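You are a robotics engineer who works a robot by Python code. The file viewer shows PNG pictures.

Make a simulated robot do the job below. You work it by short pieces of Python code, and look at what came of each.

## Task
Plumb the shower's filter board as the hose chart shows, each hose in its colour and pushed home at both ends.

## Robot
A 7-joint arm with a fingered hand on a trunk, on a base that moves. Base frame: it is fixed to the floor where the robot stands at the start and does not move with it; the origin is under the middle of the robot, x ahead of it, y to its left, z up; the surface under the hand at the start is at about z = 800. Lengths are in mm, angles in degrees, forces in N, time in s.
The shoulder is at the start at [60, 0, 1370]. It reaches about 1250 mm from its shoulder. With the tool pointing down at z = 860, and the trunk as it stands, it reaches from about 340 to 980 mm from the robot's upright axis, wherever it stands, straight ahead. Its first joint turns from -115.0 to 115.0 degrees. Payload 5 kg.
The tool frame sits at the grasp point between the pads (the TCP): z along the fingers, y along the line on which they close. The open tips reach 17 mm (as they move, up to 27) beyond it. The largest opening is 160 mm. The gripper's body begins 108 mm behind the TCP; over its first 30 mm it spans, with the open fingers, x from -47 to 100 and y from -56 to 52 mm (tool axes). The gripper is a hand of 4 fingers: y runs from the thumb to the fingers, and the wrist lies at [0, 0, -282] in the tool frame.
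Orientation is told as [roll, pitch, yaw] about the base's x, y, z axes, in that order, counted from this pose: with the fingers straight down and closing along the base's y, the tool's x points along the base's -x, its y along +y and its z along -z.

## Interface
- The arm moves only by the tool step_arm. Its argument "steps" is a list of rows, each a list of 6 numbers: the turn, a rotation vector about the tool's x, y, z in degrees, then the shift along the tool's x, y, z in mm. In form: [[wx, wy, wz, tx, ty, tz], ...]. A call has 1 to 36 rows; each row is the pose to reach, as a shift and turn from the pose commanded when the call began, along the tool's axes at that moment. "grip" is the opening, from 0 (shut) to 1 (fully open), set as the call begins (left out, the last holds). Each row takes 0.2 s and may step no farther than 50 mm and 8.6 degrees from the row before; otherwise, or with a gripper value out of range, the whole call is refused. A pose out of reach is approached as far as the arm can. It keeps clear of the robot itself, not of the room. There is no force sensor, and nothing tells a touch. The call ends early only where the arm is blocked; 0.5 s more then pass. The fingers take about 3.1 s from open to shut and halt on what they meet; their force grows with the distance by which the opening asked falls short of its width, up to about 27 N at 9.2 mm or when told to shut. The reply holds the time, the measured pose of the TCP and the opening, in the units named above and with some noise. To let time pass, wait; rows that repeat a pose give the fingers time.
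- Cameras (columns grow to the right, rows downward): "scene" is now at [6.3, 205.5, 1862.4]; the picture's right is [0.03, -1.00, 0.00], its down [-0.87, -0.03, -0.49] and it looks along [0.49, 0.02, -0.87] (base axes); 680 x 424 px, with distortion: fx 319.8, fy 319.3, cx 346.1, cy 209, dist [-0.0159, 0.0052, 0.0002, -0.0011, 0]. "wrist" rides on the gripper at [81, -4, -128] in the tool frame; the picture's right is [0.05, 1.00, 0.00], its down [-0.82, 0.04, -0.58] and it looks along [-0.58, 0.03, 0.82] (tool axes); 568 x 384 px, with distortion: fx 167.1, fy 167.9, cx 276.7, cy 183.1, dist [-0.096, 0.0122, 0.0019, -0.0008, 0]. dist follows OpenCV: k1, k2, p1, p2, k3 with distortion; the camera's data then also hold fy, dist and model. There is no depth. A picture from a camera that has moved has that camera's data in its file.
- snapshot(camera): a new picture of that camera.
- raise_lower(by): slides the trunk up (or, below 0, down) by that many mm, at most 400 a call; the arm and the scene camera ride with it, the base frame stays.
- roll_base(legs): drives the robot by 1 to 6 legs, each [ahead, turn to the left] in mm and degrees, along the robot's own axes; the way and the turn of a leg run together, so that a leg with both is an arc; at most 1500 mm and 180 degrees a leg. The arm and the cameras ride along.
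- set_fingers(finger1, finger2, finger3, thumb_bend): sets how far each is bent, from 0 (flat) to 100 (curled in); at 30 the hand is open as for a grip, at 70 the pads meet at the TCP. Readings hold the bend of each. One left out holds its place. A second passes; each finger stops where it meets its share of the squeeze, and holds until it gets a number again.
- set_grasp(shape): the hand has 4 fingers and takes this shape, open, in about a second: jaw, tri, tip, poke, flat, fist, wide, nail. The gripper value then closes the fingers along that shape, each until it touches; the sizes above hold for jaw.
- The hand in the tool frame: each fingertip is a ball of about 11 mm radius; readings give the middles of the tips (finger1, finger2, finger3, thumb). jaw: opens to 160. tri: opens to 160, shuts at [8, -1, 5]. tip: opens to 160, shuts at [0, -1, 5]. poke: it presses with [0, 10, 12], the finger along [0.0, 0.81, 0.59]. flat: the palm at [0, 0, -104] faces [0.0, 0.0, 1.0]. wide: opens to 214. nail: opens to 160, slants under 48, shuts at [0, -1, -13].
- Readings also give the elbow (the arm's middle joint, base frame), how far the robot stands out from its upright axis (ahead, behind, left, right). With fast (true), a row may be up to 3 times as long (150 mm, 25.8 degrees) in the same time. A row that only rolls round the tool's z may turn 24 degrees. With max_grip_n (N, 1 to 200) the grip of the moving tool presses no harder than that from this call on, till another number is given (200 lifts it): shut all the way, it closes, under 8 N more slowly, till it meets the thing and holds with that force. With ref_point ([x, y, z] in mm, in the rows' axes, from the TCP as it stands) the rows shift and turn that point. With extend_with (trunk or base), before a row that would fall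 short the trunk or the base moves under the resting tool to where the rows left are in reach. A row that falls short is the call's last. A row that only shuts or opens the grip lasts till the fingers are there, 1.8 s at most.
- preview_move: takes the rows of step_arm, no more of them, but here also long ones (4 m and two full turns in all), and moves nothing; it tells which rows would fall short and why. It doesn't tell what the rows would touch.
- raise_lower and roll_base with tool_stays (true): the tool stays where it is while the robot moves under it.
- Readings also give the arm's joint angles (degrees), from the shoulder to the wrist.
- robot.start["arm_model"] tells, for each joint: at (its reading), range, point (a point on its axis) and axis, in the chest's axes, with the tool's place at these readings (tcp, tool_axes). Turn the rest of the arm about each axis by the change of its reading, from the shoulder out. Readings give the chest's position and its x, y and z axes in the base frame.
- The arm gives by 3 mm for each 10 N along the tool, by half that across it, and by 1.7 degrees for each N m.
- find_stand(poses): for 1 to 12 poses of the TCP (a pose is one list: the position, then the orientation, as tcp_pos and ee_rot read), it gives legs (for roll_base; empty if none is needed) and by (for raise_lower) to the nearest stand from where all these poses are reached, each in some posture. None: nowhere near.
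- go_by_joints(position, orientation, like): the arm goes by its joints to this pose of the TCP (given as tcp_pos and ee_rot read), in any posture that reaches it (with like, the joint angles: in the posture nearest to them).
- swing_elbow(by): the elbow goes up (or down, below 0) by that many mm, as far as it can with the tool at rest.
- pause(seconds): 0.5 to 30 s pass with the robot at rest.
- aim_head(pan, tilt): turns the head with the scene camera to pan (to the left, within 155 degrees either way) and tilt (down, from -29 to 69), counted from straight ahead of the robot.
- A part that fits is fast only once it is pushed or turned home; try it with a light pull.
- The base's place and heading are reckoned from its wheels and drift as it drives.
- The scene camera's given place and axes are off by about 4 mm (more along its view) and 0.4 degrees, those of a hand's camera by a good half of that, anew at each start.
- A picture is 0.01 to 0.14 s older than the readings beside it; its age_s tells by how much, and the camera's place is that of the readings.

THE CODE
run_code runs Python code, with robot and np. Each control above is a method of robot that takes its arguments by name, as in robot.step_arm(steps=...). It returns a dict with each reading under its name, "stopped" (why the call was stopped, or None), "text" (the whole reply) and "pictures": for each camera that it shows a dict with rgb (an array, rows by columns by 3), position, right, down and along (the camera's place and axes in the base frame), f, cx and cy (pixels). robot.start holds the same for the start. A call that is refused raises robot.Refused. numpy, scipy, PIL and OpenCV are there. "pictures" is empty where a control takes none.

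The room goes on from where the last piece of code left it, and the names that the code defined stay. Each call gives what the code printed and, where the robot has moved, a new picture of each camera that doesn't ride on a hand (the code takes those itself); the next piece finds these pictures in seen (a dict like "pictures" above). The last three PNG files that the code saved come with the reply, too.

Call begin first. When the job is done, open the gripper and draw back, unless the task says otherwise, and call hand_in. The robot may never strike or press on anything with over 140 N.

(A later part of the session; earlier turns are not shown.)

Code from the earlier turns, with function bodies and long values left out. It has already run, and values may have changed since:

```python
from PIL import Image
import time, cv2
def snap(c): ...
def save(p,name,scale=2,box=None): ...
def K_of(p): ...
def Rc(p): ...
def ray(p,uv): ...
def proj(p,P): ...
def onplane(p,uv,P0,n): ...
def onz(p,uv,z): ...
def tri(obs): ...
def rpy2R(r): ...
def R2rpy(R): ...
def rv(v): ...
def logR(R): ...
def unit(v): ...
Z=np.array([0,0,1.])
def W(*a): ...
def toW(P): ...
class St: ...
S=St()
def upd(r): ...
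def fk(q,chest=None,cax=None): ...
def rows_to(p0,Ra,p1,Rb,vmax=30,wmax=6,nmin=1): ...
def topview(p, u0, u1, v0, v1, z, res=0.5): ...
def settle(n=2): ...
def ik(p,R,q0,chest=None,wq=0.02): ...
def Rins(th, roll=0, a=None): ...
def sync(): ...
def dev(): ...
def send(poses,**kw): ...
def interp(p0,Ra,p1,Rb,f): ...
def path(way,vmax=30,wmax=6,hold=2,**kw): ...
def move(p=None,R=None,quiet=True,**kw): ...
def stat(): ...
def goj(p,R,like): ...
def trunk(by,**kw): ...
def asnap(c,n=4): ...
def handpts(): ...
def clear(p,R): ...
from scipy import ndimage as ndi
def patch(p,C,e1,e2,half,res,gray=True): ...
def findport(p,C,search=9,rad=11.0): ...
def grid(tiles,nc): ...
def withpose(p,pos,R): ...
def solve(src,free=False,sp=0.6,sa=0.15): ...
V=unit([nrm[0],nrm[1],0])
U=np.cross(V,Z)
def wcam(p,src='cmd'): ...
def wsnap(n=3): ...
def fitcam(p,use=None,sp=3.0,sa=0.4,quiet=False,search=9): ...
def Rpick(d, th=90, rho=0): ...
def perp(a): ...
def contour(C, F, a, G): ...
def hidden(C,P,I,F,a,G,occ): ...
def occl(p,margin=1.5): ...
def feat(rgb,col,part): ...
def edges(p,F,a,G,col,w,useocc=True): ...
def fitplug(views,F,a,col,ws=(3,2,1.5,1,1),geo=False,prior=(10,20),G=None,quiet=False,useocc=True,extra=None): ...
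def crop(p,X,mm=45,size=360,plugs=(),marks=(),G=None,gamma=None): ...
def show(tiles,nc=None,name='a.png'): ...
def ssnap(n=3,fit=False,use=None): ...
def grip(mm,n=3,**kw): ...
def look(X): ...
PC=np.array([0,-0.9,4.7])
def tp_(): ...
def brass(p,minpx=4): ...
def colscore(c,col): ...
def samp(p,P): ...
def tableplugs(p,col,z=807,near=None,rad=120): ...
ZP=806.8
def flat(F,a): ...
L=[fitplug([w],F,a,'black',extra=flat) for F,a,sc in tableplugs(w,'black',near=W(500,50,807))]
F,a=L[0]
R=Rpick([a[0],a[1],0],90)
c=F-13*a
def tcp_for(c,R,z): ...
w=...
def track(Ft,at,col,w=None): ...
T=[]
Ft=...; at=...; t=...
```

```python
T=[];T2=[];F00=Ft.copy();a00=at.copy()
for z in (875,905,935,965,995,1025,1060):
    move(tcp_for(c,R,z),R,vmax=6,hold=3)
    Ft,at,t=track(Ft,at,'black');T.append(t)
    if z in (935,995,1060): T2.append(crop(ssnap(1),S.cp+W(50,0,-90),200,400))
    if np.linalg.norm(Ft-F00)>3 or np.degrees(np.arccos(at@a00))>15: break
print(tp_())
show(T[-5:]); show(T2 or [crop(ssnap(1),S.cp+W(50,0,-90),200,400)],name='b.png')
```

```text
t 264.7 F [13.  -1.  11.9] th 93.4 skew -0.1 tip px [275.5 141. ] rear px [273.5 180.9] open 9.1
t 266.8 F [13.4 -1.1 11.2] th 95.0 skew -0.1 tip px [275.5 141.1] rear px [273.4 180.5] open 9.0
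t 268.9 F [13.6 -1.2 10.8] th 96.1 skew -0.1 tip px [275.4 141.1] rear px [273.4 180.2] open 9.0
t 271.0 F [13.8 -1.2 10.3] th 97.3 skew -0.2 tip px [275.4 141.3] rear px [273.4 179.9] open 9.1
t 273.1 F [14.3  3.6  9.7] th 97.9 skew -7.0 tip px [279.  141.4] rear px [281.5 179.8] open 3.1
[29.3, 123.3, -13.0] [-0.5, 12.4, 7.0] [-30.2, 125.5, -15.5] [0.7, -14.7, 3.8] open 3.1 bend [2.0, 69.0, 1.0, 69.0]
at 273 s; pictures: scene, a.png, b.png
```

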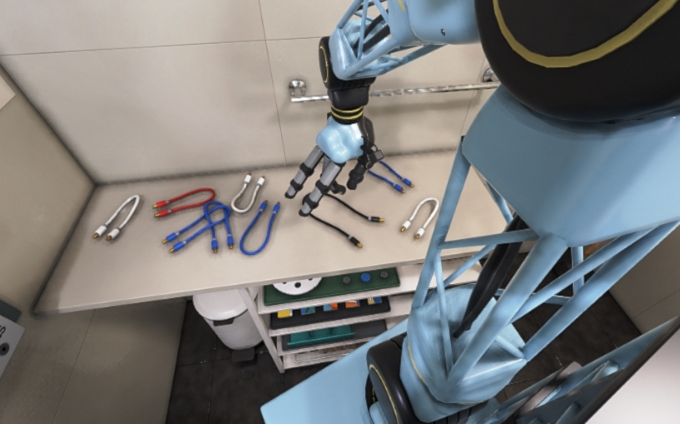

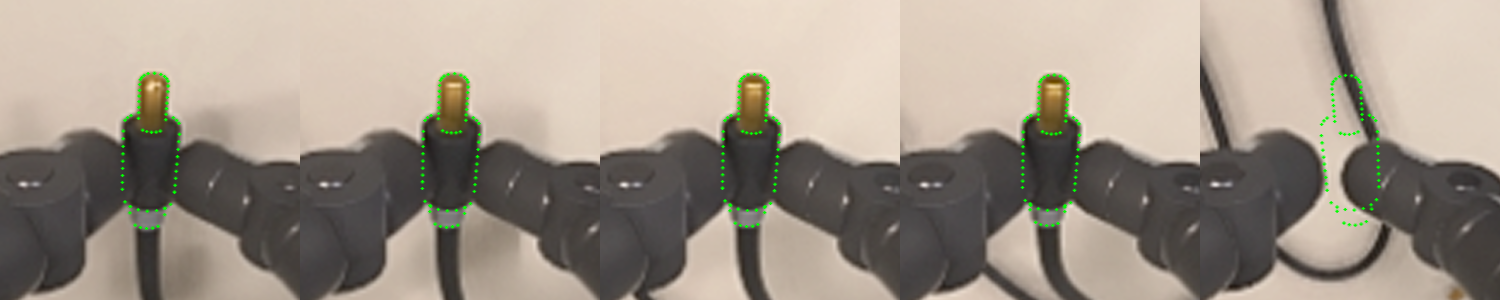

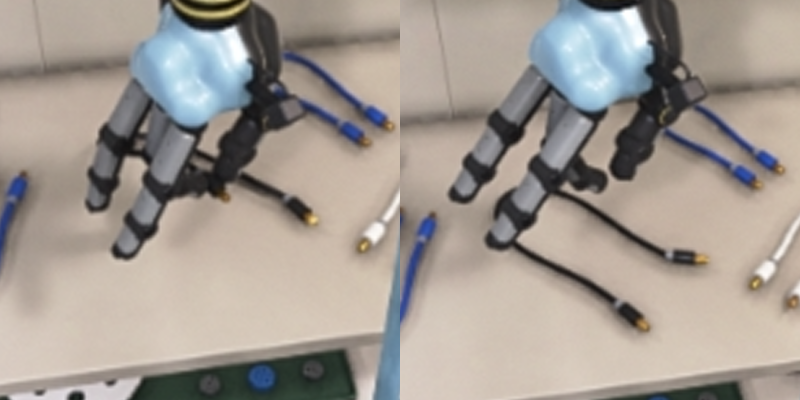

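```python
upd(robot.set_grasp(shape='nail'));grip(45,8,max_grip_n=200)
move(W(490,60,880),Rpick(-U),quiet=False)
w=wsnap();L=[fitplug([w],F,a,'black',extra=flat) for F,a,sc in tableplugs(w,'black',near=W(470,30,807),rad=150)]
L.sort(key=lambda x:-x[0]@V)
T=[crop(w,L[0][0],130,300,L)]
F,a=L[0]
PCN=np.array([0,-1,-13.])
R=Rpick([a[0],a[1],0],90); c=F-12*a
def tcp_for(c,R,z,pc=PC): 
    t=c-R@pc; t[2]=z; return t
move(tcp_for(c,R,830,PCN),R); grip(26,8);print(tp_())
for z in (806,803,801,799,797):
    move(tcp_for(c,R,z,PCN),R,vmax=8,hold=3)
    d=dev()[0]; print(z,'dev',toW(d),S.tips[1],S.tips[3])
    if d[2]>2.2: break
T.append(crop(wsnap(),c,45,300,[(F,a)],gamma=0.7))
show(T)
```

```text
t 280.0 cmdW [490.  60. 880.] dev [-1.22 -0.04  0.7 ] [0.2  0.   0.06] q [  9.   7.  -8. 132.   2.  41. -87.] elbW [ 156.   37. 1481.] chest 990.6 open 47.4
plug F [437.16  40.77 806.93] a [-0.827, -0.563, 0.005] [(69, 0.14)] sd [0.09 0.08 0.37 0.36 1.21]
plug F [510.13 -36.62 806.77] a [-0.314, -0.949, 0.027] [(63, 0.1)] sd [0.13 0.22 0.3  0.99 1.7 ]
[30.1, 123.6, -14.4] [-0.4, 23.1, -12.2] [-30.2, 125.5, -15.5] [0.3, -25.4, -13.8] open 25.7 bend [1.0, 69.0, 1.0, 54.0]
806 dev [ 0.78 -0.02 -0.5 ] [ -0.4  23.1 -12.2] [  0.3 -25.4 -13.8]
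803 dev [1.02 0.5  0.6 ] [ -0.4  23.1 -12.2] [  0.3 -25.4 -13.8]
801 dev [ 0.25 -0.01  0.6 ] [ -0.4  23.1 -12.2] [  0.3 -25.4 -13.8]
799 dev [-1.01  0.48 -0.5 ] [ -0.4  23.1 -12.2] [  0.3 -25.4 -13.8]
797 dev [ 0.26 -0.32  2.  ] [ -0.4  23.1 -12.2] [  0.3 -25.4 -13.8]
at 290 s; pictures: scene, a.png
```

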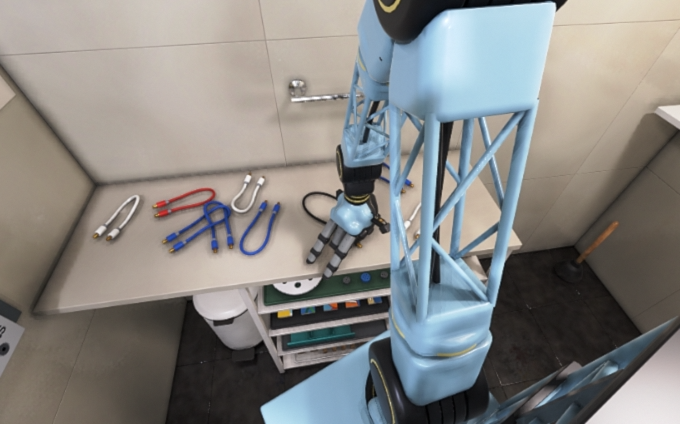

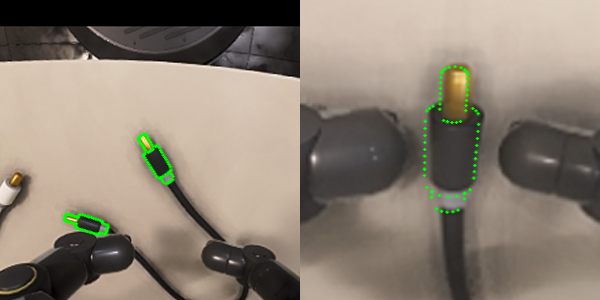

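```python
grip(0,8,max_grip_n=8);print(tp_());stat()
Ft,at=S.cR.T@(F-S.p),S.cR.T@a
T=[]
Ft,at,t=track(Ft,at,'black');T.append(t)
move(tcp_for(c,R,825,PCN),R,vmax=6,hold=3);print(tp_())
Ft,at,t=track(Ft,at,'black');T.append(t)
grip(0,8,max_grip_n=16);print(tp_())
Ft,at,t=track(Ft,at,'black');T.append(t)
grip(0,8,max_grip_n=27);print(tp_())
Ft,at,t=track(Ft,at,'black');T.append(t)
show(T)
```

```text
[30.6, 105.3, -0.2] [0.1, 15.0, -11.8] [-29.8, 117.4, -7.9] [0.2, -19.1, -15.3] open 11.0 bend [18.0, 73.0, 8.0, 58.0]
t 292.4 cmdW [446.52  48.35 797.  ] dev [-1.32 -0.39  1.8 ] [ 0.75  0.15 -0.09] q [  14.   12.   -3.  141.    3.   27. -124.] elbW [ 199.   39. 1471.] chest 990.7 open 11.0
t 292.4 F [11.6 -1.1 -7.4] th 89.7 skew -0.6 tip px [275.1 151.2] rear px [273.3 195.1] open 11.0
[30.0, 95.2, 3.9] [0.1, 15.0, -11.8] [-29.8, 106.0, -0.4] [0.0, -19.5, -13.6] open 10.9 bend [27.0, 73.0, 16.0, 58.0]
t 294.6 F [11.6 -1.1 -7.8] th 91.8 skew -0.6 tip px [275.1 151.6] rear px [273.3 194.5] open 10.9
[30.0, 95.2, 3.9] [-0.1, 13.6, -11.7] [-30.3, 97.4, 3.8] [0.3, -18.5, -15.9] open 9.7 bend [27.0, 73.0, 24.0, 58.0]
t 296.3 F [11.7 -0.8 -7.8] th 91.8 skew -0.4 tip px [275.5 151.6] rear px [273.5 194.5] open 9.7
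[30.1, 94.7, 3.7] [-0.1, 13.6, -11.7] [-29.7, 95.0, 3.7] [-0.3, -16.5, -14.7] open 8.8 bend [27.0, 73.0, 27.0, 58.0]
t 298.0 F [11.6 -0.6 -7.6] th 91.3 skew -0.2 tip px [275.8 151.5] rear px [273.6 194.6] open 8.8
at 298 s; pictures: scene, a.png
```

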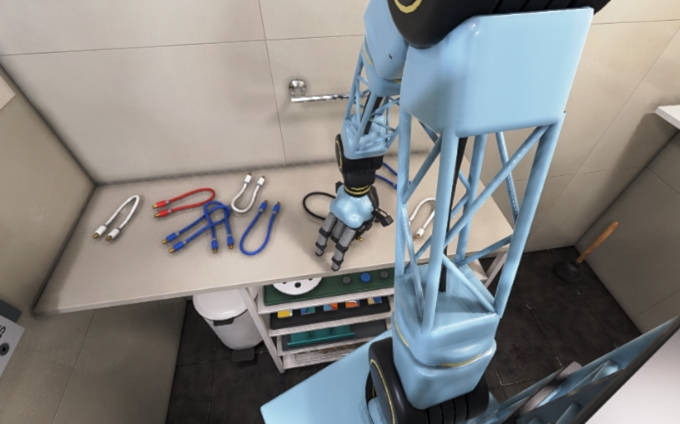

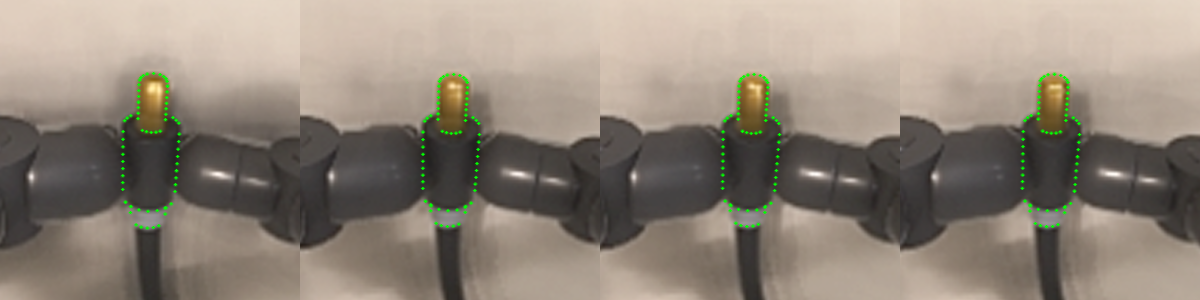

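```python
R=Rpick(-U,90)
move(W(480,70,830),R,vmax=8,wmax=3)
Ft,at,t=track(Ft,at,'black')
T=[];T2=[];F00=Ft.copy();a00=at.copy()
for z in (870,900,930,955,980,1005,1030,1060):
    move(W(480+(z-830)*0.25,70,z),R,vmax=6,hold=3)
    Ft,at,t=track(Ft,at,'black');T.append(t)
    if z in (955,1005,1060): T2.append(crop(ssnap(1),S.cp+W(50,0,-90),200,400))
    if S.open<5 or np.degrees(np.arccos(at@a00))>35: break
print(tp_())
show(T[-5:]); show(T2 or [crop(ssnap(1),S.cp+W(50,0,-90),200,400)],name='b.png')
```

```text
t 301.3 F [11.7 -0.8 -7.3] th 92.4 skew -0.5 tip px [275.6 151.4] rear px [273.6 193.9] open 8.5
t 304.6 F [12.7 -1.  -8.5] th 95.9 skew -0.6 tip px [275.3 151.4] rear px [273.5 192.6] open 8.0
t 306.9 F [13.  -0.9 -9. ] th 97.4 skew -0.3 tip px [275.6 151.5] rear px [273.4 192. ] open 7.9
t 309.2 F [13.1 -0.8 -9.1] th 98.8 skew -0.3 tip px [275.6 151.7] rear px [273.6 191.4] open 7.9
t 311.3 F [12.8 -0.8 -8.6] th 98.3 skew -0.4 tip px [275.6 151.6] rear px [273.6 191.5] open 7.9
t 313.4 F [12.7 -0.8 -8.4] th 98.2 skew -0.5 tip px [275.5 151.6] rear px [273.7 191.4] open 7.9
t 315.5 F [13.5 -0.8 -9.7] th 99.6 skew -0.1 tip px [275.7 151.7] rear px [273.4 191.1] open 8.1
t 318.3 F [ 13.7  -0.8 -10. ] th 100.5 skew 0.1 tip px [275.8 151.8] rear px [273.4 190.7] open 8.0
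t 320.6 F [13.6 -0.7 -9.3] th 101.1 skew 0.4 tip px [276.  151.7] rear px [273.4 190.2] open 7.8
[30.1, 94.7, 3.7] [-0.1, 13.6, -11.7] [-29.7, 95.0, 3.7] [0.2, -17.3, -14.2] open 7.8 bend [27.0, 73.0, 27.0, 59.0]
at 321 s; pictures: scene, a.png, b.png
```

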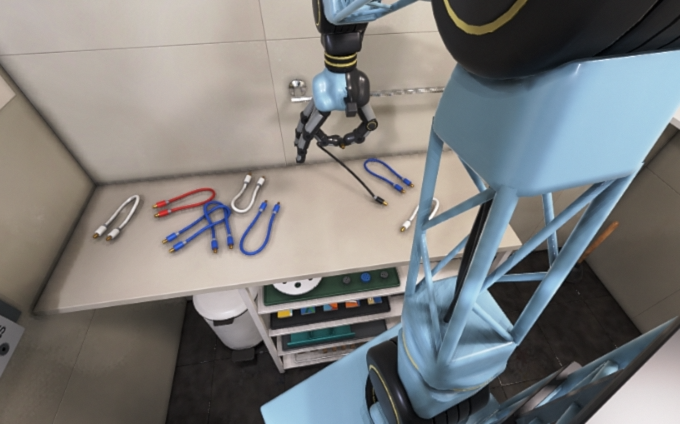

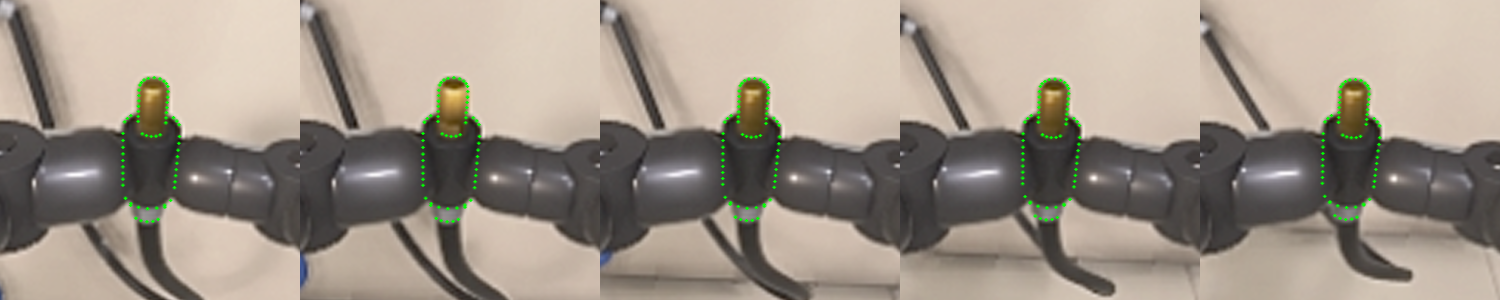

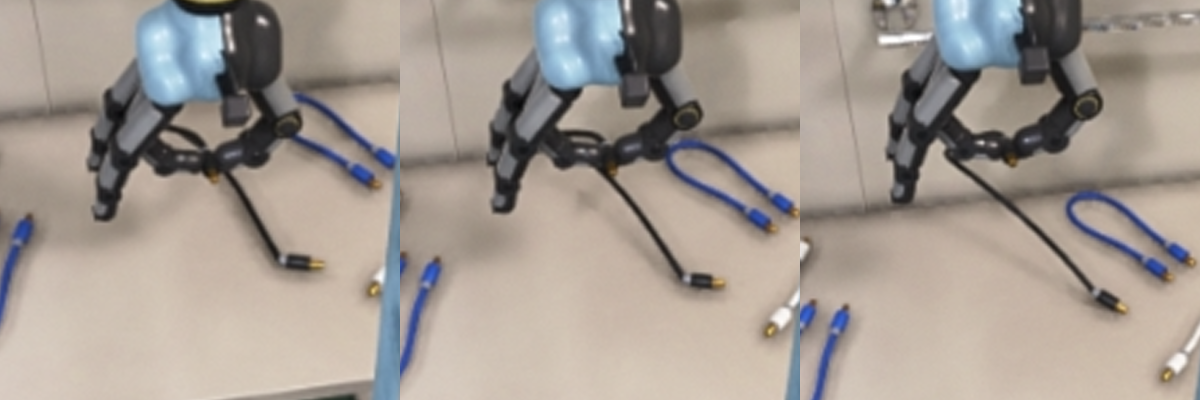

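```python
R=Rpick(-U,90)
path([(W(500,110,930),R),(W(450,150,850),R),(W(440,160,815),R)],vmax=10)
move(W(440,160,803),R,vmax=4,quiet=False)
grip(30,6);print(tp_())
move(W(470,120,900),R,vmax=15)
w=wsnap();L=[fitplug([w],F,a,'black',extra=flat) for F,a,sc in tableplugs(w,'black',near=W(470,80,807),rad=200)]
Image.fromarray(topview(ssnap(1),340,820,-320,830,803,0.9)).save('a.png')
show([crop(w,W(500,100,807),200,500,L)],name='b.png')
```

```text
t 330.0 cmdW [440. 160. 803.] dev [ 0.65 -1.52  6.1 ] [ 2.   -0.29  0.36] q [ -0.  12.  -3. 139.   5.  28. -77.] elbW [ 189.   70. 1470.] chest 989.5 open 7.2
[29.8, 122.5, -13.0] [-0.9, 24.6, -11.5] [-30.3, 125.2, -14.9] [-0.1, -27.8, -14.5] open 29.9 bend [2.0, 68.0, 1.0, 52.0]
plug F [428.07 159.97 806.79] a [-0.997, 0.067, 0.042] [(69, 0.13)] sd [0.12 0.08 0.29 0.92 1.91]
plug F [509.35 -29.07 806.86] a [0.099, -0.995, 0.005] [(63, 0.15)] sd [0.13 0.3  0.32 0.58 0.79]
at 335 s; pictures: scene, a.png, b.png
```

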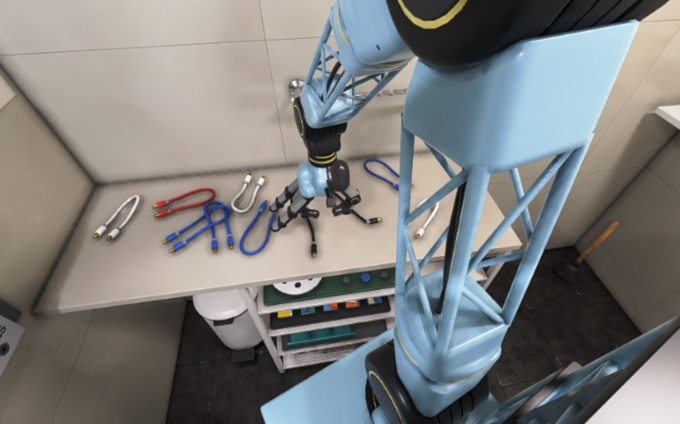

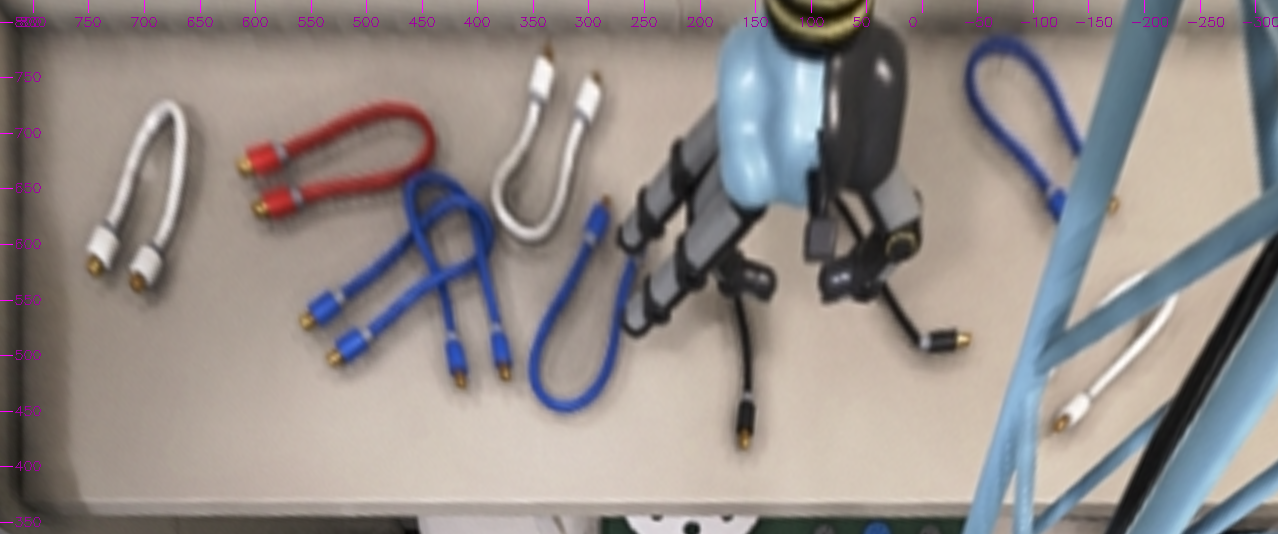

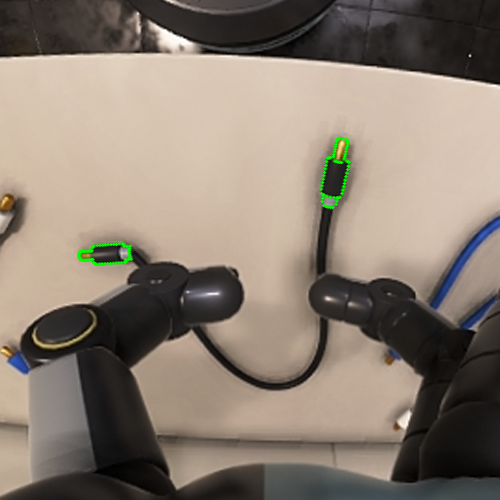

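```python
ZN=798.7
def nailpick(F,a,col,back=12,opening=26,flip=False,force=14):
    if S.r['shape']!='nail': upd(robot.set_grasp(shape='nail'))
    d=np.array([a[0],a[1],0])*(-1 if flip else 1)
    R=Rpick(d,90); c=F-back*a
    move(tcp_for(c,R,850,PCN),R,wmax=7); grip(opening,9)
    w=wsnap(2);F,a=fitplug([w],F,a,col,extra=flat,ws=(3,2,1,1))
    d=np.array([a[0],a[1],0])*(-1 if flip else 1)
    R=Rpick(d,90); c=F-back*a
    move(tcp_for(c,R,812,PCN),R,vmax=12,hold=1);move(tcp_for(c,R,ZN-0.7,PCN),R,vmax=5)
    print('dev',toW(dev()[0]))
    grip(0,6,max_grip_n=force)
    Ft,at=S.cR.T@(F-S.cp-Z*0.7),S.cR.T@a
    move(S.cp+Z*24,R,vmax=6);print(tp_())
    return track(Ft,at,col)
F,a=L[1]
Ft,at,t=nailpick(F,a,'black');T=[t]
path([(W(470,20,830),Rpick(unit(-U-V))),(W(400,70,830),Rpick(-U))],vmax=10,wmax=4)
Ft,at,t=track(Ft,at,'black');T.append(t)
w=wsnap()
e=topview(w,330,420,-20,140,800,0.3);T.append(cv2.resize(e,(533,300)))
Image.fromarray(np.hstack(T)).save('a.png');stat()
```

```text
OFF [-6.58 20.91  7.7 ] [  0.11   0.2  -14.42] ["out of reach, approached as far as the arm can: row 14 (row 14: the arm would meet the robot's body; short by 12.0 mm and 8.0 degrees)", "joints allow a turn about the tool's z of: [360.0, 0.0]"]
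plug F [508.28 -28.27 806.83] a [0.096, -0.993, 0.07] [(66, 0.13)] sd [0.08 0.12 0.3  0.42 1.54]
OFF [-5.57 20.23 45.7 ] [  0.11   0.2  -14.46] ["out of reach, approached as far as the arm can: row 1 (row 1: the arm would meet the robot's body; short by 3.0 mm and 1.0 degrees)", "joints allow a turn about the tool's z of: [360.0, 0.0]"]
OFF [-5.57 20.23 59.7 ] [  0.11   0.2  -14.46] ["out of reach, approached as far as the arm can: row 2 (row 2: the arm would meet the robot's body; short by 5.0 mm and 1.0 degrees)", "joints allow a turn about the tool's z of: [360.0, 0.0]"]
dev [0. 0. 0.]
OFF [  0.   0. -24.] [  0.11   0.2  -14.46] ["out of reach, approached as far as the arm can: row 2 (row 2: the arm would meet the robot's body; short by 6.0 mm and 4.0 degrees)", "joints allow a turn about the tool's z of: [360.0, 0.0]"]
[30.3, 94.0, 4.2] [0.0, 5.8, -12.7] [-29.0, 95.5, 5.2] [0.0, -10.8, -13.9] open 0.0 bend [27.0, 76.0, 27.0, 86.0]
t 344.7 F [ 30.9 -12.6  49.6] th 95.8 skew -13.9 tip px [261.9 110.7] rear px [271.1 148.8] open 0.0
t 350.1 F [ 28.2 -13.3  48.9] th 95.5 skew -15.4 tip px [260.9 113.6] rear px [271.1 151.1] open 0.0
t 350.1 cmdW [400.  70. 830.] dev [ 1.55 -1.01 -0.7 ] [ 0.   -0.    0.26] q [  9.   4.  -4. 146.   1.  31. -83.] elbW [ 131.   35. 1486.] chest 989.5 open 0.0
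at 350 s; pictures: scene, a.png
```

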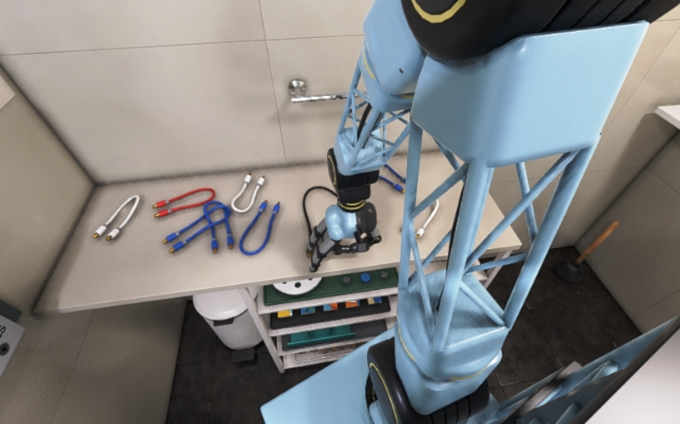

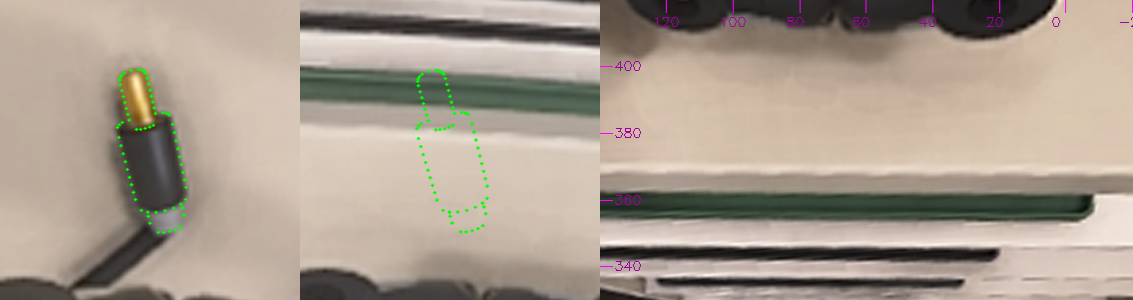

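```python
class Halt(Exception): pass
def rows_of(poses): return [list(np.r_[logR(S.cR.T@R),S.cR.T@(p-S.cp)]) for p,R in poses]
r=robot.preview_move(steps=rows_of([(S.cp+Z*80,S.cR)]));print(r)
r=robot.preview_move(steps=rows_of([(S.cp+Z*80,S.cR),(S.cp+Z*80,rv(Z*120)@S.cR)]));print(r)
```

```text
{'stopped': None, 'text': 'every row is in reach\nfingertips at the last pose, as now bent (base frame): [[404.0, 21.0, 904.0], [401.0, -72.0, 920.0], [461.0, 0.0, 903.0], [395.0, -88.0, 922.0]]', 'every row is in reach': '', 'fingertips at the last pose, as now bent (base frame)': [[404.0, 21.0, 904.0], [401.0, -72.0, 920.0], [461.0, 0.0, 903.0], [395.0, -88.0, 922.0]], 'pictures': {}}
{'stopped': None, 'text': "would fall short: row 2 (row 2: the arm would meet the robot's body; short by 0.0 mm and 23.0 degrees; another posture of the arm reaches the last pose; with extend_with the robot looks for a place from which the rows are in reach)\nfingertips at the last pose, as now bent (base frame): [[311.0, -123.0, 904.0], [393.0, -79.0, 920.0], [301.0, -64.0, 903.0], [410.0, -76.0, 922.0]]", 'would fall short': "row 2 (row 2: the arm would meet the robot's body; short by 0.0 mm and 23.0 degrees; another posture of the arm reaches the last pose; with extend_with the robot looks for a place from which the rows are in reach)", 'fingertips at the last pose, as now bent (base frame)': [[311.0, -123.0, 904.0], [393.0, -79.0, 920.0], [301.0, -64.0, 903.0], [410.0, -76.0, 922.0]], 'pictures': {}}
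at 350 s; pictures: scene
```

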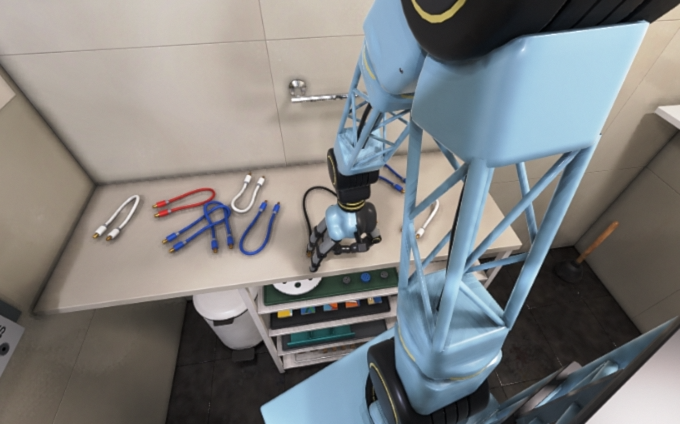

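```python
def send(poses,check=True,tol=12,**kw):
    rows=rows_of(poses)
    if check and np.abs(rows).max()>1e-6:
        pv=robot.preview_move(steps=rows)
        if 'every row is in reach' not in pv['text']: raise Halt(pv['text'].split('\n')[0][:300])
    r=upd(robot.step_arm(steps=rows,**kw))
    S.cp,S.cR=poses[-1][0].copy(),poses[-1][1].copy()
    d,a=dev()
    if r.get('stopped') or np.linalg.norm(d)>tol or np.linalg.norm(a)>5 or 'out of reach' in r['text']:
        msg='OFF %s %s %s %s'%(toW(d),toW(a),r.get('stopped'),[l for l in r['text'].split('\n') if 'short' in l or 'block' in l]); sync(); raise Halt(msg)
    return True
move(S.cp+Z*50,None); grip(40,6)
trunk(-150)  if False else None
F,a=L[1]
move(W(500,0,880),Rpick(V),wmax=8)
Ft,at,t=nailpick(F,a,'black',flip=True);T=[]
p0=S.cp.copy();Rr=S.cR.copy()
for yaw in (0,-45,-90,-130):
    move(p0,rv(Z*yaw)@Rr,wmax=4); w=wsnap(2); T.append(crop(w,S.cp,90,400,gamma=0.8))
show(T);stat()
```

```text
plug F [510.44 -25.36 806.8 ] a [0.202, -0.979, 0.004] [(22, 0.28)] sd [0.27 0.48 0.3  1.11 1.53]
dev [0.43 0.11 0.6 ]
[29.1, 95.3, 3.8] [0.3, 7.6, -12.2] [-29.8, 101.1, 1.7] [0.1, -13.9, -13.5] open 0.1 bend [27.0, 75.0, 22.0, 86.0]
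t 366.9 F [-9.2 -7.9 -4.3] th -81.8 skew -15.7 tip px [262.2 193.6] rear px [276.9 157.8] open 0.1
t 377.8 cmdW [508.99 -13.4  822.  ] dev [ 1.82 -1.29 -0.8 ] [-0.18 -0.13  0.49] q [ -7.  17. -36. 132.  17.  35.  97.] elbW [ 228.   83. 1456.] chest 989.5 open 0.1
at 378 s; pictures: scene, a.png
```

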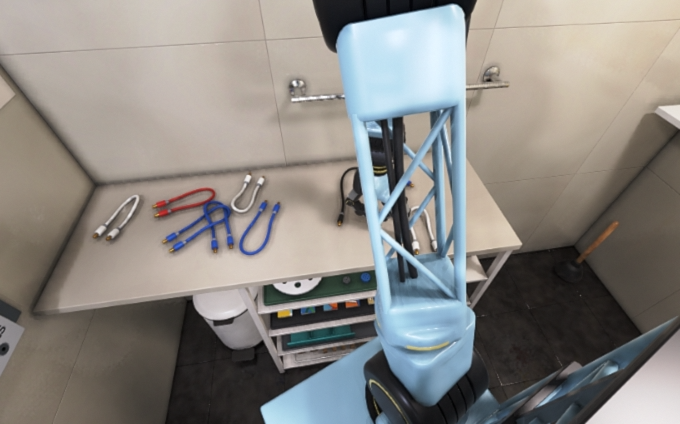

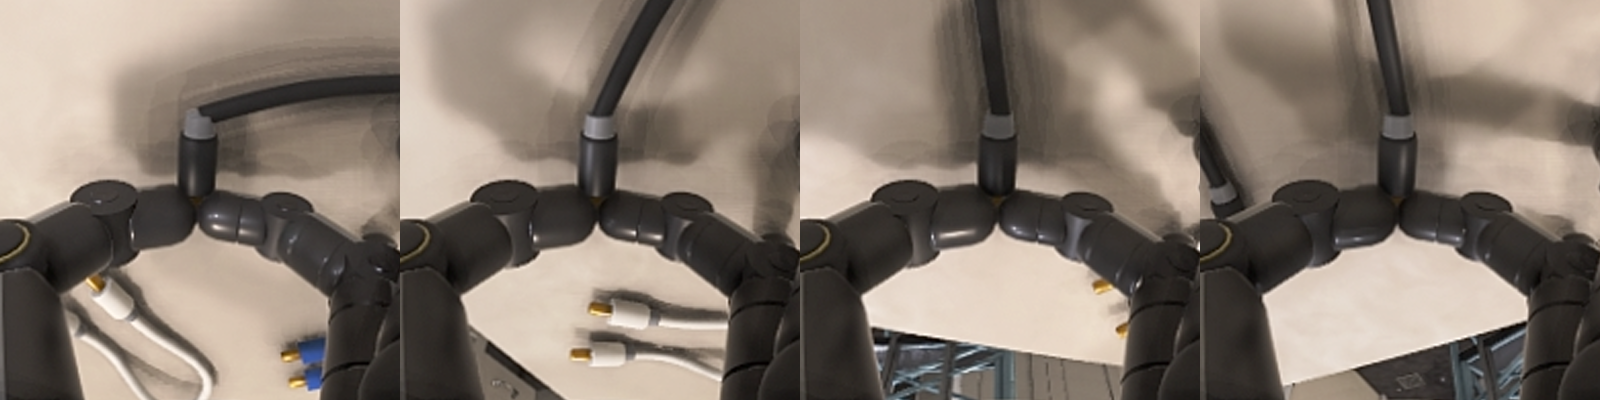

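```python
move(S.cp,Rpick(U),wmax=4)
move(S.cp+W(-20,60,0),None,vmax=10)
move(np.r_[S.cp[:2],817],None,vmax=5)
grip(30,6)
move(S.cp+Z*90,None)
move(W(480,20,930),Rpick(-U),wmax=10) if False else None
path([(W(480,40,930),Rpick(V)),(W(500,0,930),Rpick(-U))],wmax=8)
w=wsnap();save(w,'a.png',2,(40,20,540,300));stat()
```

```text
t 394.3 cmdW [500.  -0. 930.] dev [ 1.44 -0.49 -0.8 ] [-0.2  -0.1   0.26] q [ -0.   4. -25. 128.   2.  48. -95.] elbW [ 128.   30. 1484.] chest 989.5 open 29.8
at 394 s; pictures: scene, a.png
```

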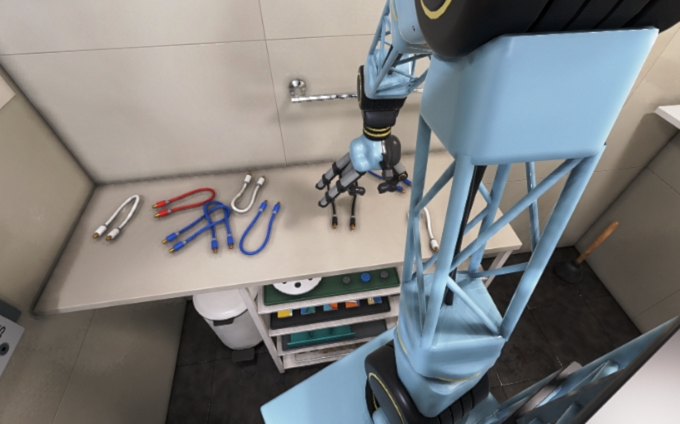

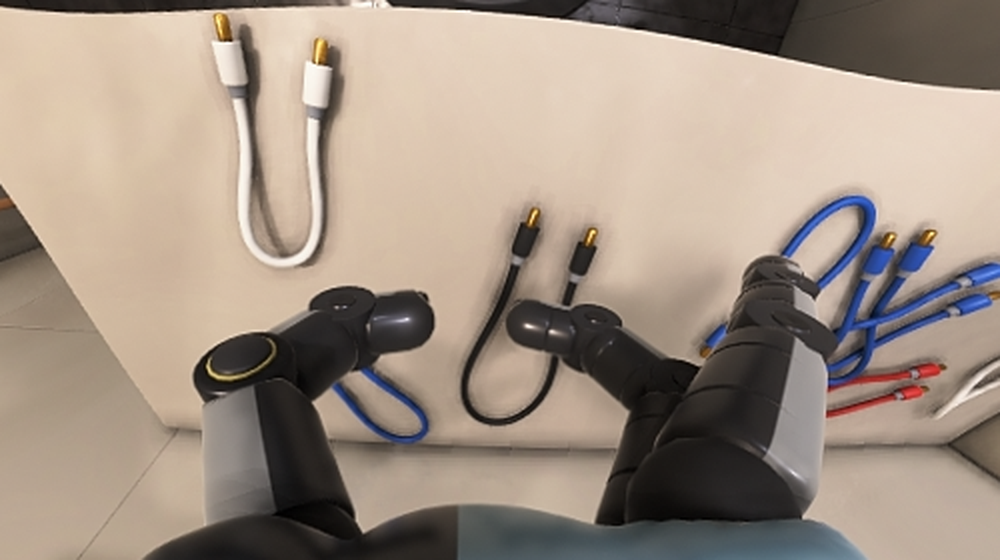

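```python
trunk(-130,tool_stays=True);stat()
move(W(500,70,880),Rpick(-U))
w=wsnap();L=[fitplug([w],F,a,'black',extra=flat) for F,a,sc in tableplugs(w,'black',near=W(490,60,807),rad=150)]
L.sort(key=lambda x:x[0]@V)
F,a=L[0]
Ft,at,t=nailpick(F,a,'black',opening=24);T=[t]
if S.open<5: raise Halt('missed')
move(S.cp+Z*8,None)
path([(W(450,130,830),Rpick(-U)),(W(351,170,830),Rpick(-U))],vmax=10,wmax=4)
Ft,at,t=track(Ft,at,'black');T.append(t)
look(W(380,170,800))
T.append(crop(ssnap(1),W(420,170,807),200,300))
show(T);stat()
```

```text
t 396.8 cmdW [500.  -0. 930.] dev [ 1.14  0.57 -0.6 ] [-0.1  -0.1   0.06] q [ -4.  -5. -26. 119.  -2.  65. -90.] elbW [  59.    3. 1361.] chest 862.0 open 29.8
plug F [500.56  43.86 806.83] a [-0.978, 0.206, 0.029] [(67, 0.14)] sd [0.16 0.12 0.3  0.43 1.25]
plug F [512.8   93.1  806.82] a [-0.992, 0.123, -0.002] [(67, 0.15)] sd [0.19 0.09 0.3  0.6  1.  ]
plug F [499.91  44.39 806.84] a [-0.978, 0.206, 0.015] [(68, 0.18)] sd [0.15 0.1  0.3  0.44 1.18]
dev [ 2.88 -1.09  6.6 ]
[30.3, 95.2, 4.6] [0.4, 15.3, -12.7] [-30.5, 101.3, 2.6] [0.4, -15.4, -13.5] open 8.5 bend [27.0, 73.0, 21.0, 59.0]
t 409.3 F [13.5  0.3 -3.2] th 91.4 skew -0.1 tip px [277.1 147.1] rear px [274.6 190.2] open 8.5
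Traceback (most recent call last):
  File "code34", line 10, in <module>
    path([(W(450,130,830),Rpick(-U)),(W(351,170,830),Rpick(-U))],vmax=10,wmax=4)
    ~~~~^^^^^^^^^^^^^^^^^^^^^^^^^^^^^^^^^^^^^^^^^^^^^^^^^^^^^^^^^^^^^^^^^^^^^^^^
  File "code12", line 31, in path
    if not send(poses[:m],**kw): return False
           ~~~~^^^^^^^^^^^^^^^^
  File "code32", line 6, in send
    if 'every row is in reach' not in pv['text']: raise Halt(pv['text'].split('\n')[0][:300])
                                                  ^^^^^^^^^^^^^^^^^^^^^^^^^^^^^^^^^^^^^^^^^^^
Halt: would fall short: row 23, 24, 25, 26 (row 23: the arm would meet the robot's body; short by 4.0 mm and 0.0 degrees; another posture of the arm reaches the last pose; with extend_with the robot looks for a place from which the rows are in reach)
at 410 s; pictures: scene
```

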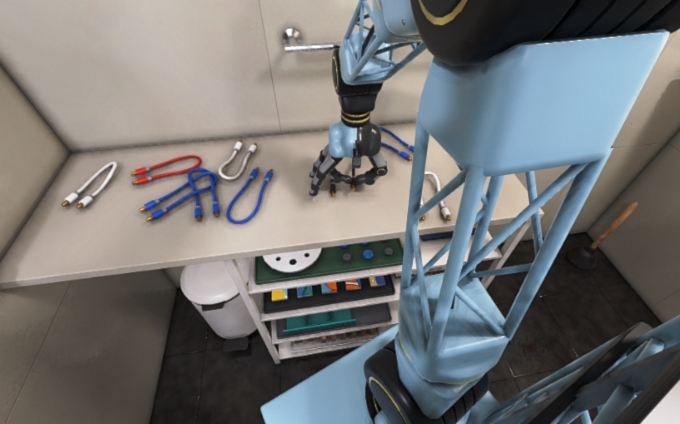

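```python
def pv(way,vmax=45,wmax=8):
    poses=[];p0,Ra=S.cp,S.cR
    for p,R in way: poses.append((np.array(p,float),R))
    return robot.preview_move(steps=rows_of(poses))['text'].split('\n')[0][:170]
for v,th in [(170,90),(170,80),(200,90),(230,90),(260,90)]:
    print(v,th,ik(W(351,v,825),Rpick(-U,th),S.q)[0].round(),pv([(W(450,130,830),Rpick(-U)),(W(351,v,825),Rpick(-U,th))]))
print(S.r['stands out'],S.r['trunk travel left (down, up)'])
```

```text
170 90 [-28. -12. -20. 140.  -5.  52. -57.] every row is in reach
170 80 [-25.  -6. -21. 135.   2.  60. -66.] every row is in reach
200 90 [-32. -10. -19. 138.  -4.  51. -54.] every row is in reach
230 90 [-35.  -8. -19. 137.  -3.  51. -51.] every row is in reach
260 90 [-38.  -6. -19. 135.  -3.  51. -48.] every row is in reach
[591.0, 310.0, 350.0, 350.0] [-215.0, 775.0]
at 410 s; pictures: scene
```

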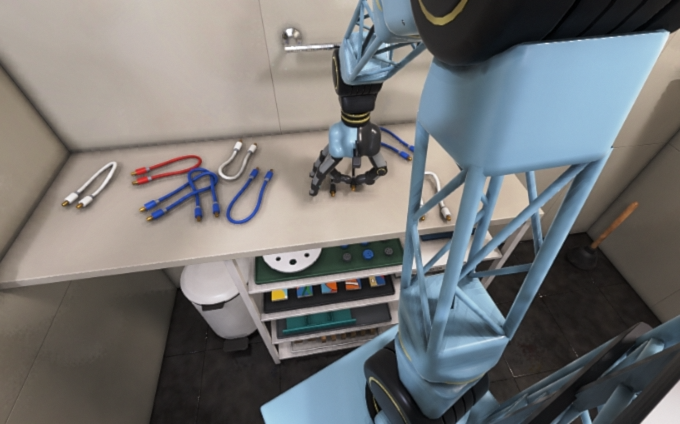

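```python
path([(W(450,130,830),Rpick(-U)),(W(352,180,828),Rpick(-U,86,10))],vmax=10,wmax=4)
move(W(352,180,806),None,vmax=5);stat()
Ft,at,t=track(Ft,at,'black');T=[t]
F=S.cp+S.cR@Ft;a=S.cR@at
grip(36,8)
w1=wsnap();T.append(crop(w1,F,50,300,[(F,a)],gamma=0.7))
move(S.cp+W(15,0,45),None,vmax=8)
w2=wsnap();T.append(crop(w2,F,50,300,[(F,a)],gamma=0.7))
look(W(380,170,800));s=ssnap()
T.append(crop(s,F,70,300,[(F,a)],gamma=0.7));T.append(crop(s,W(470,190,807),200,300))
show(T)
```

```text
t 417.5 cmdW [352. 180. 806.] dev [ 2.   -1.67  0.7 ] [ 1.18 -0.63 -0.31] q [-14. -10. -16. 142.  12.  48. -79.] elbW [  28.  -16. 1361.] chest 861.9 open 7.6
t 417.5 F [12.1 -0.4  0.8] th 89.4 skew 0.2 tip px [276.3 146.5] rear px [273.8 189.4] open 7.6
at 424 s; pictures: scene, a.png
```

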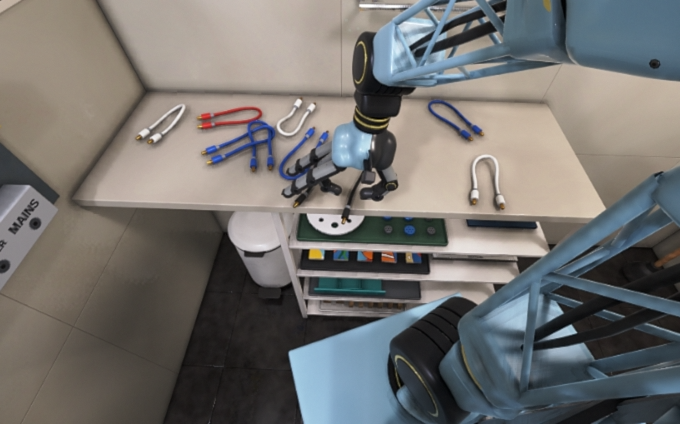

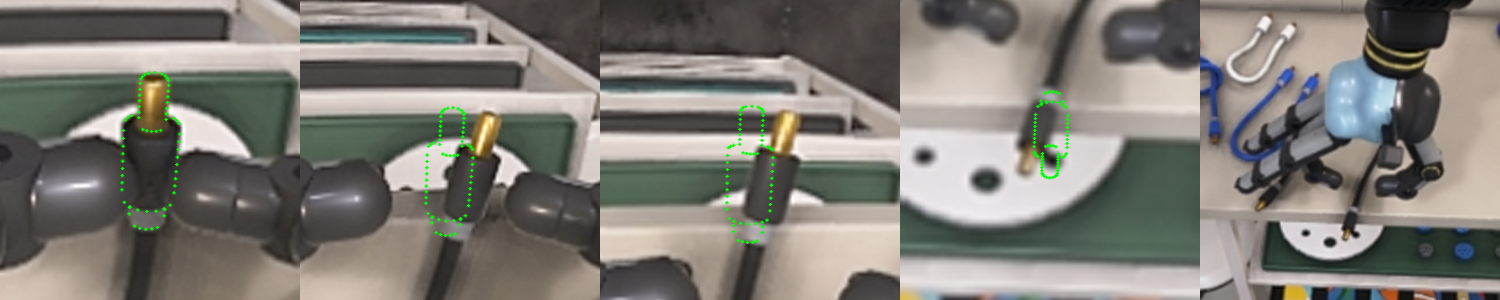

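```python
def fib(n):
    i=np.arange(n)+0.5;ph=np.arccos(1-2*i/n);t=np.pi*(1+5**0.5)*i
    return np.c_[np.cos(t)*np.sin(ph),np.sin(t)*np.sin(ph),np.cos(ph)]
DIRS=fib(1500)
def stems(views,guess,rad=40):
    B=[]
    for p in views:
        l=[]
        for x,y,n in brass(p,3):
            d=ray(p,(x,y));w=guess-p['position']
            if np.linalg.norm(w-(w@d)*d)<rad: l.append((x,y))
        B.append(l)
    out=[]
    for i in range(len(views)):
        for j in range(i+1,len(views)):
            for b1 in B[i]:
                for b2 in B[j]:
                    if ray(views[i],b1)@ray(views[j],b2)>0.985: continue
                    X,e=tri([(views[i],b1),(views[j],b2)])
                    em=sum(np.linalg.norm(ee)*np.linalg.norm(X-p['position'])/p['f'] for ee,p in zip(e,(views[i],views[j])))
                    if em<7 and np.linalg.norm(X-guess)<rad: out.append((np.linalg.norm(X-guess)+3*em,X))
    out.sort(key=lambda x:x[0]);return [o[1] for o in out]
def finddir(views,X,col,a0=None,cone=180):
    D=DIRS if a0 is None else DIRS[DIRS@a0>np.cos(np.radians(cone))]
    sc=np.zeros(len(D))
    for p in views:
        v=unit(X-p['position']);E=np.cross(D,v);E/=np.linalg.norm(E,axis=1)[:,None]+1e-9
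        P=np.stack([X-D*s+E*w for s in(11,15,19,23,27) for w in(-5,0,5)],1)
        sc+=colscore(samp(p,P.reshape(-1,3)),col).reshape(len(D),-1).mean(1)
        c=samp(p,X-D*35).astype(float)
        if col in('blue','red','black'): sc+=0.25*(1-colscore(c,col))*(np.ptp(c,axis=1)<30)
        c=samp(p,np.stack([X+D*4,X-D*4],1).reshape(-1,3)).astype(float)
        sc+=0.5*np.clip((c[:,0]-c[:,2])/(c[:,0]+c[:,2]+30)/0.4,0,1).reshape(-1,2).mean(1)
    if a0 is not None: sc+=0.3*len(views)*(D@a0)
    return D[sc.argmax()]
def locate(views,Fg,ag,col,rad=40,cone=60,quiet=False):
    Xs=stems(views,Fg+7*ag,rad)
    if not Xs: raise Halt('no stem found')
    X=Xs[0];a=finddir(views,X,col,ag,cone)
    return fitplug(views,X-7*a,a,col,ws=(3,2,1.5,1,1),quiet=quiet)
move(S.cp+W(0,-50,10),rv(U*-15)@S.cR,vmax=15);w3=wsnap()
s=ssnap()
vs=[w1,w2,w3,s]
F,a=locate([w2,w3,s],F,a,'black')
show([crop(p,F,45,300,[(F,a)],gamma=0.7) for p in vs]);stat()
```

```text
Traceback (most recent call last):
  File "code37", line 45, in <module>
    F,a=locate([w2,w3,s],F,a,'black')
        ~~~~~~^^^^^^^^^^^^^^^^^^^^^^^
  File "code37", line 39, in locate
    if not Xs: raise Halt('no stem found')
               ^^^^^^^^^^^^^^^^^^^^^^^^^^^
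Halt: no stem found
at 425 s; pictures: scene
```

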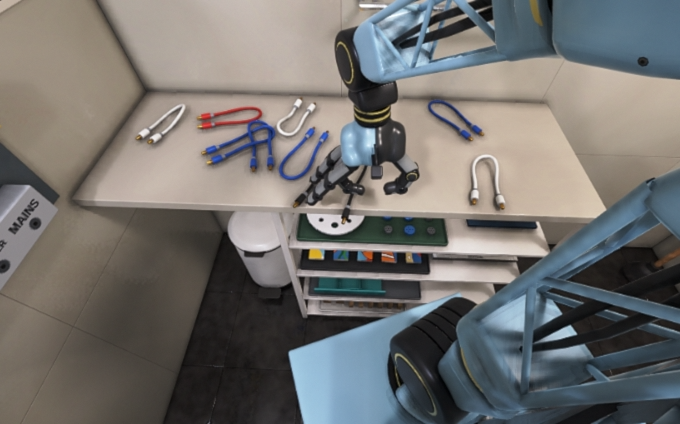

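```python
for p in vs:
    u=proj(p,F+7*a);print(u,[(round(x,1),round(y,1),n) for x,y,n in brass(p,1) if np.hypot(x-u[0],y-u[1])<40])
u=proj(s,F+7*a).astype(int);print(s['rgb'][u[1]-3:u[1]+4,u[0]-6:u[0]-2].reshape(7,-1))
show([crop(p,F,45,300,[(F,a)],gamma=0.7) for p in vs])
```

```text
[275.88 154.1 ] [(np.float64(288.4), np.float64(155.5), 118)]
[269.1  124.73] [(np.float64(279.3), np.float64(125.6), 70), (np.float64(276.0), np.float64(132.0), 1)]
[325.71 127.08] [(np.float64(335.3), np.float64(128.8), 79)]
[348.05 220.69] [(np.float64(364.0), np.float64(252.0), 1), (np.float64(371.0), np.float64(252.0), 1), (np.float64(364.0), np.float64(254.0), 1), (np.float64(365.0), np.float64(255.0), 1), (np.float64(366.0), np.float64(256.0), 1)]
[[ 27  18  13  42  31  17  58  44  26  52  40  26]
 [ 66  52  41  68  49  25 103  81  50  88  68  44]
 [116  98  82  95  69  37 134 105  68 101  78  48]
 [115  94  73 125  97  61 162 133  96 126 104  78]
 [112  91  66 157 130  94 168 142 109 169 150 131]
 [110  92  68 165 144 112 153 133 108 190 174 163]
 [ 94  80  66 105  91  72 142 128 115 201 190 185]]
at 425 s; pictures: a.png
```

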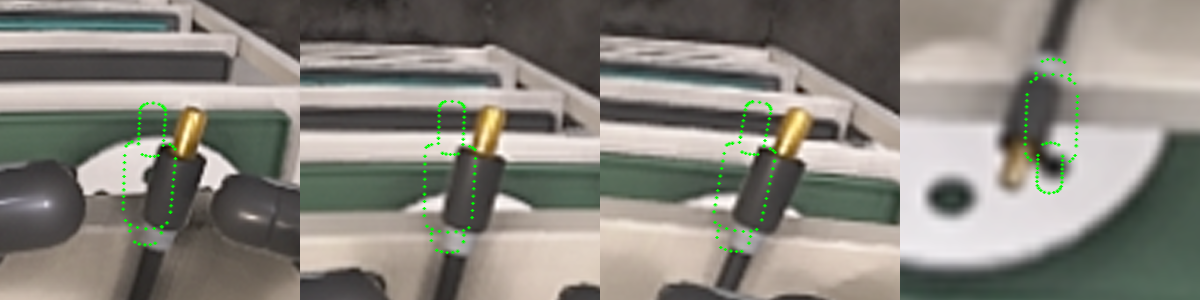

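```python
def brass(p,minpx=4):
    x=p['rgb'].astype(float);R_,G_,B_=x[...,0],x[...,1],x[...,2]
    if p['f']<200: m=((R_-B_)/(R_+B_+30)>0.33)&(G_>0.52*R_)&(G_<0.95*R_)&(R_>50)
    else: m=((R_-B_)/(R_+B_+30)>0.18)&(R_-B_>38)&(G_>0.58*R_)&(G_<0.95*R_)&(G_-B_>20)
    m=ndi.binary_closing(m,iterations=1)
    L,n=ndi.label(m);o=[]
    for i,sl in enumerate(ndi.find_objects(L)):
        yy,xx=np.nonzero(L[sl]==i+1)
        if minpx<=len(yy)<(900 if p['f']<200 else 150): o.append((xx.mean()+sl[1].start,yy.mean()+sl[0].start,len(yy)))
    return o
F,a=locate([w2,w3,s],F,a,'black')
show([crop(p,F,45,300,[(F,a)],gamma=0.7) for p in vs])
```

```text
plug F [340.46 189.38 806.61] a [-0.98, 0.199, 0.015] [(67, 0.19), (67, 0.18), (67, 0.43)] sd [0.17 0.09 0.45 0.65 1.07]
at 425 s; pictures: a.png
```

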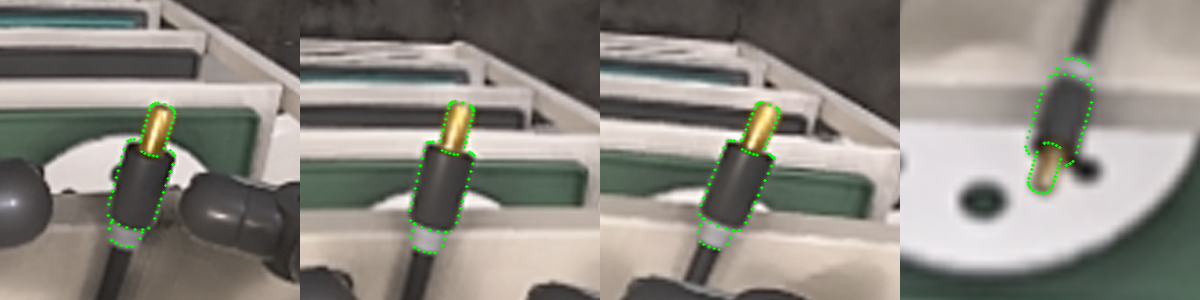

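```python
def Rgrasp(a,th,side):
    # plug axis a; 'side' = direction (perp. to a) toward which the wrist is offset
    a=unit(a);side=unit(side-(side@a)*a);t=np.radians(th)
    z=np.cos(t)*a-np.sin(t)*side;x=np.sin(t)*a+np.cos(t)*side
    return np.stack([x,np.cross(z,x),z],1)
BACK=16.
def gpose(F,a,R,back=BACK): return F-back*a-R@PC
move(S.cp+W(30,30,50),None)
upd(robot.set_grasp(shape='tip'));grip(32,10,max_grip_n=200)
R=Rpick([a[0],a[1],0],45,10)
tg=gpose(F,a,R)
move(tg+Z*90,R);move(tg+Z*35,R,vmax=15);stat()
w4=wsnap();s=ssnap()
F,a=fitplug([w2,w3,w4,s],F,a,'black')
tg=gpose(F,a,R)
move(tg,R,vmax=6,hold=3);stat();print(tp_())
w5=wsnap();s=ssnap()
F5,a5=fitplug([w5,s],F,a,'black')
show([crop(p,F,55,400,[(F,a)],[S.cp+S.cR@PC],gamma=0.7) for p in (w4,w5,s)])
```

```text
t 437.1 cmdW [359.46 185.84 844.8 ] dev [ 0.26 -0.31 -2.7 ] [ 0.07 -0.04  0.31] q [ -5.  13. -17. 124.  24.  87. -86.] elbW [ 197.   75. 1342.] chest 861.9 open 33.9
plug F [341.13 189.94 804.41] a [-0.977, 0.211, -0.022] [(67, 0.13), (67, 0.25), (66, 0.21), (64, 0.53)] sd [0.11 0.07 0.35 0.61 1.05]
t 439.6 cmdW [360.09 186.21 808.18] dev [-0.5  -1.47 -2.18] [-0.15 -0.13  0.32] q [ -6.  16. -18. 125.  25.  84. -89.] elbW [ 220.   89. 1328.] chest 859.4 open 32.7
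[30.4, 125.3, -14.8] [0.5, 26.7, 5.7] [-30.1, 124.0, -15.0] [-0.6, -27.4, 4.3] open 32.7 bend [1.0, 62.0, 2.0, 62.0]
plug F [341.43 190.39 805.25] a [-0.968, 0.227, -0.105] [(62, 0.17), (51, 0.67)] sd [0.1  0.14 0.35 0.41 0.72]
at 440 s; pictures: scene, a.png
```

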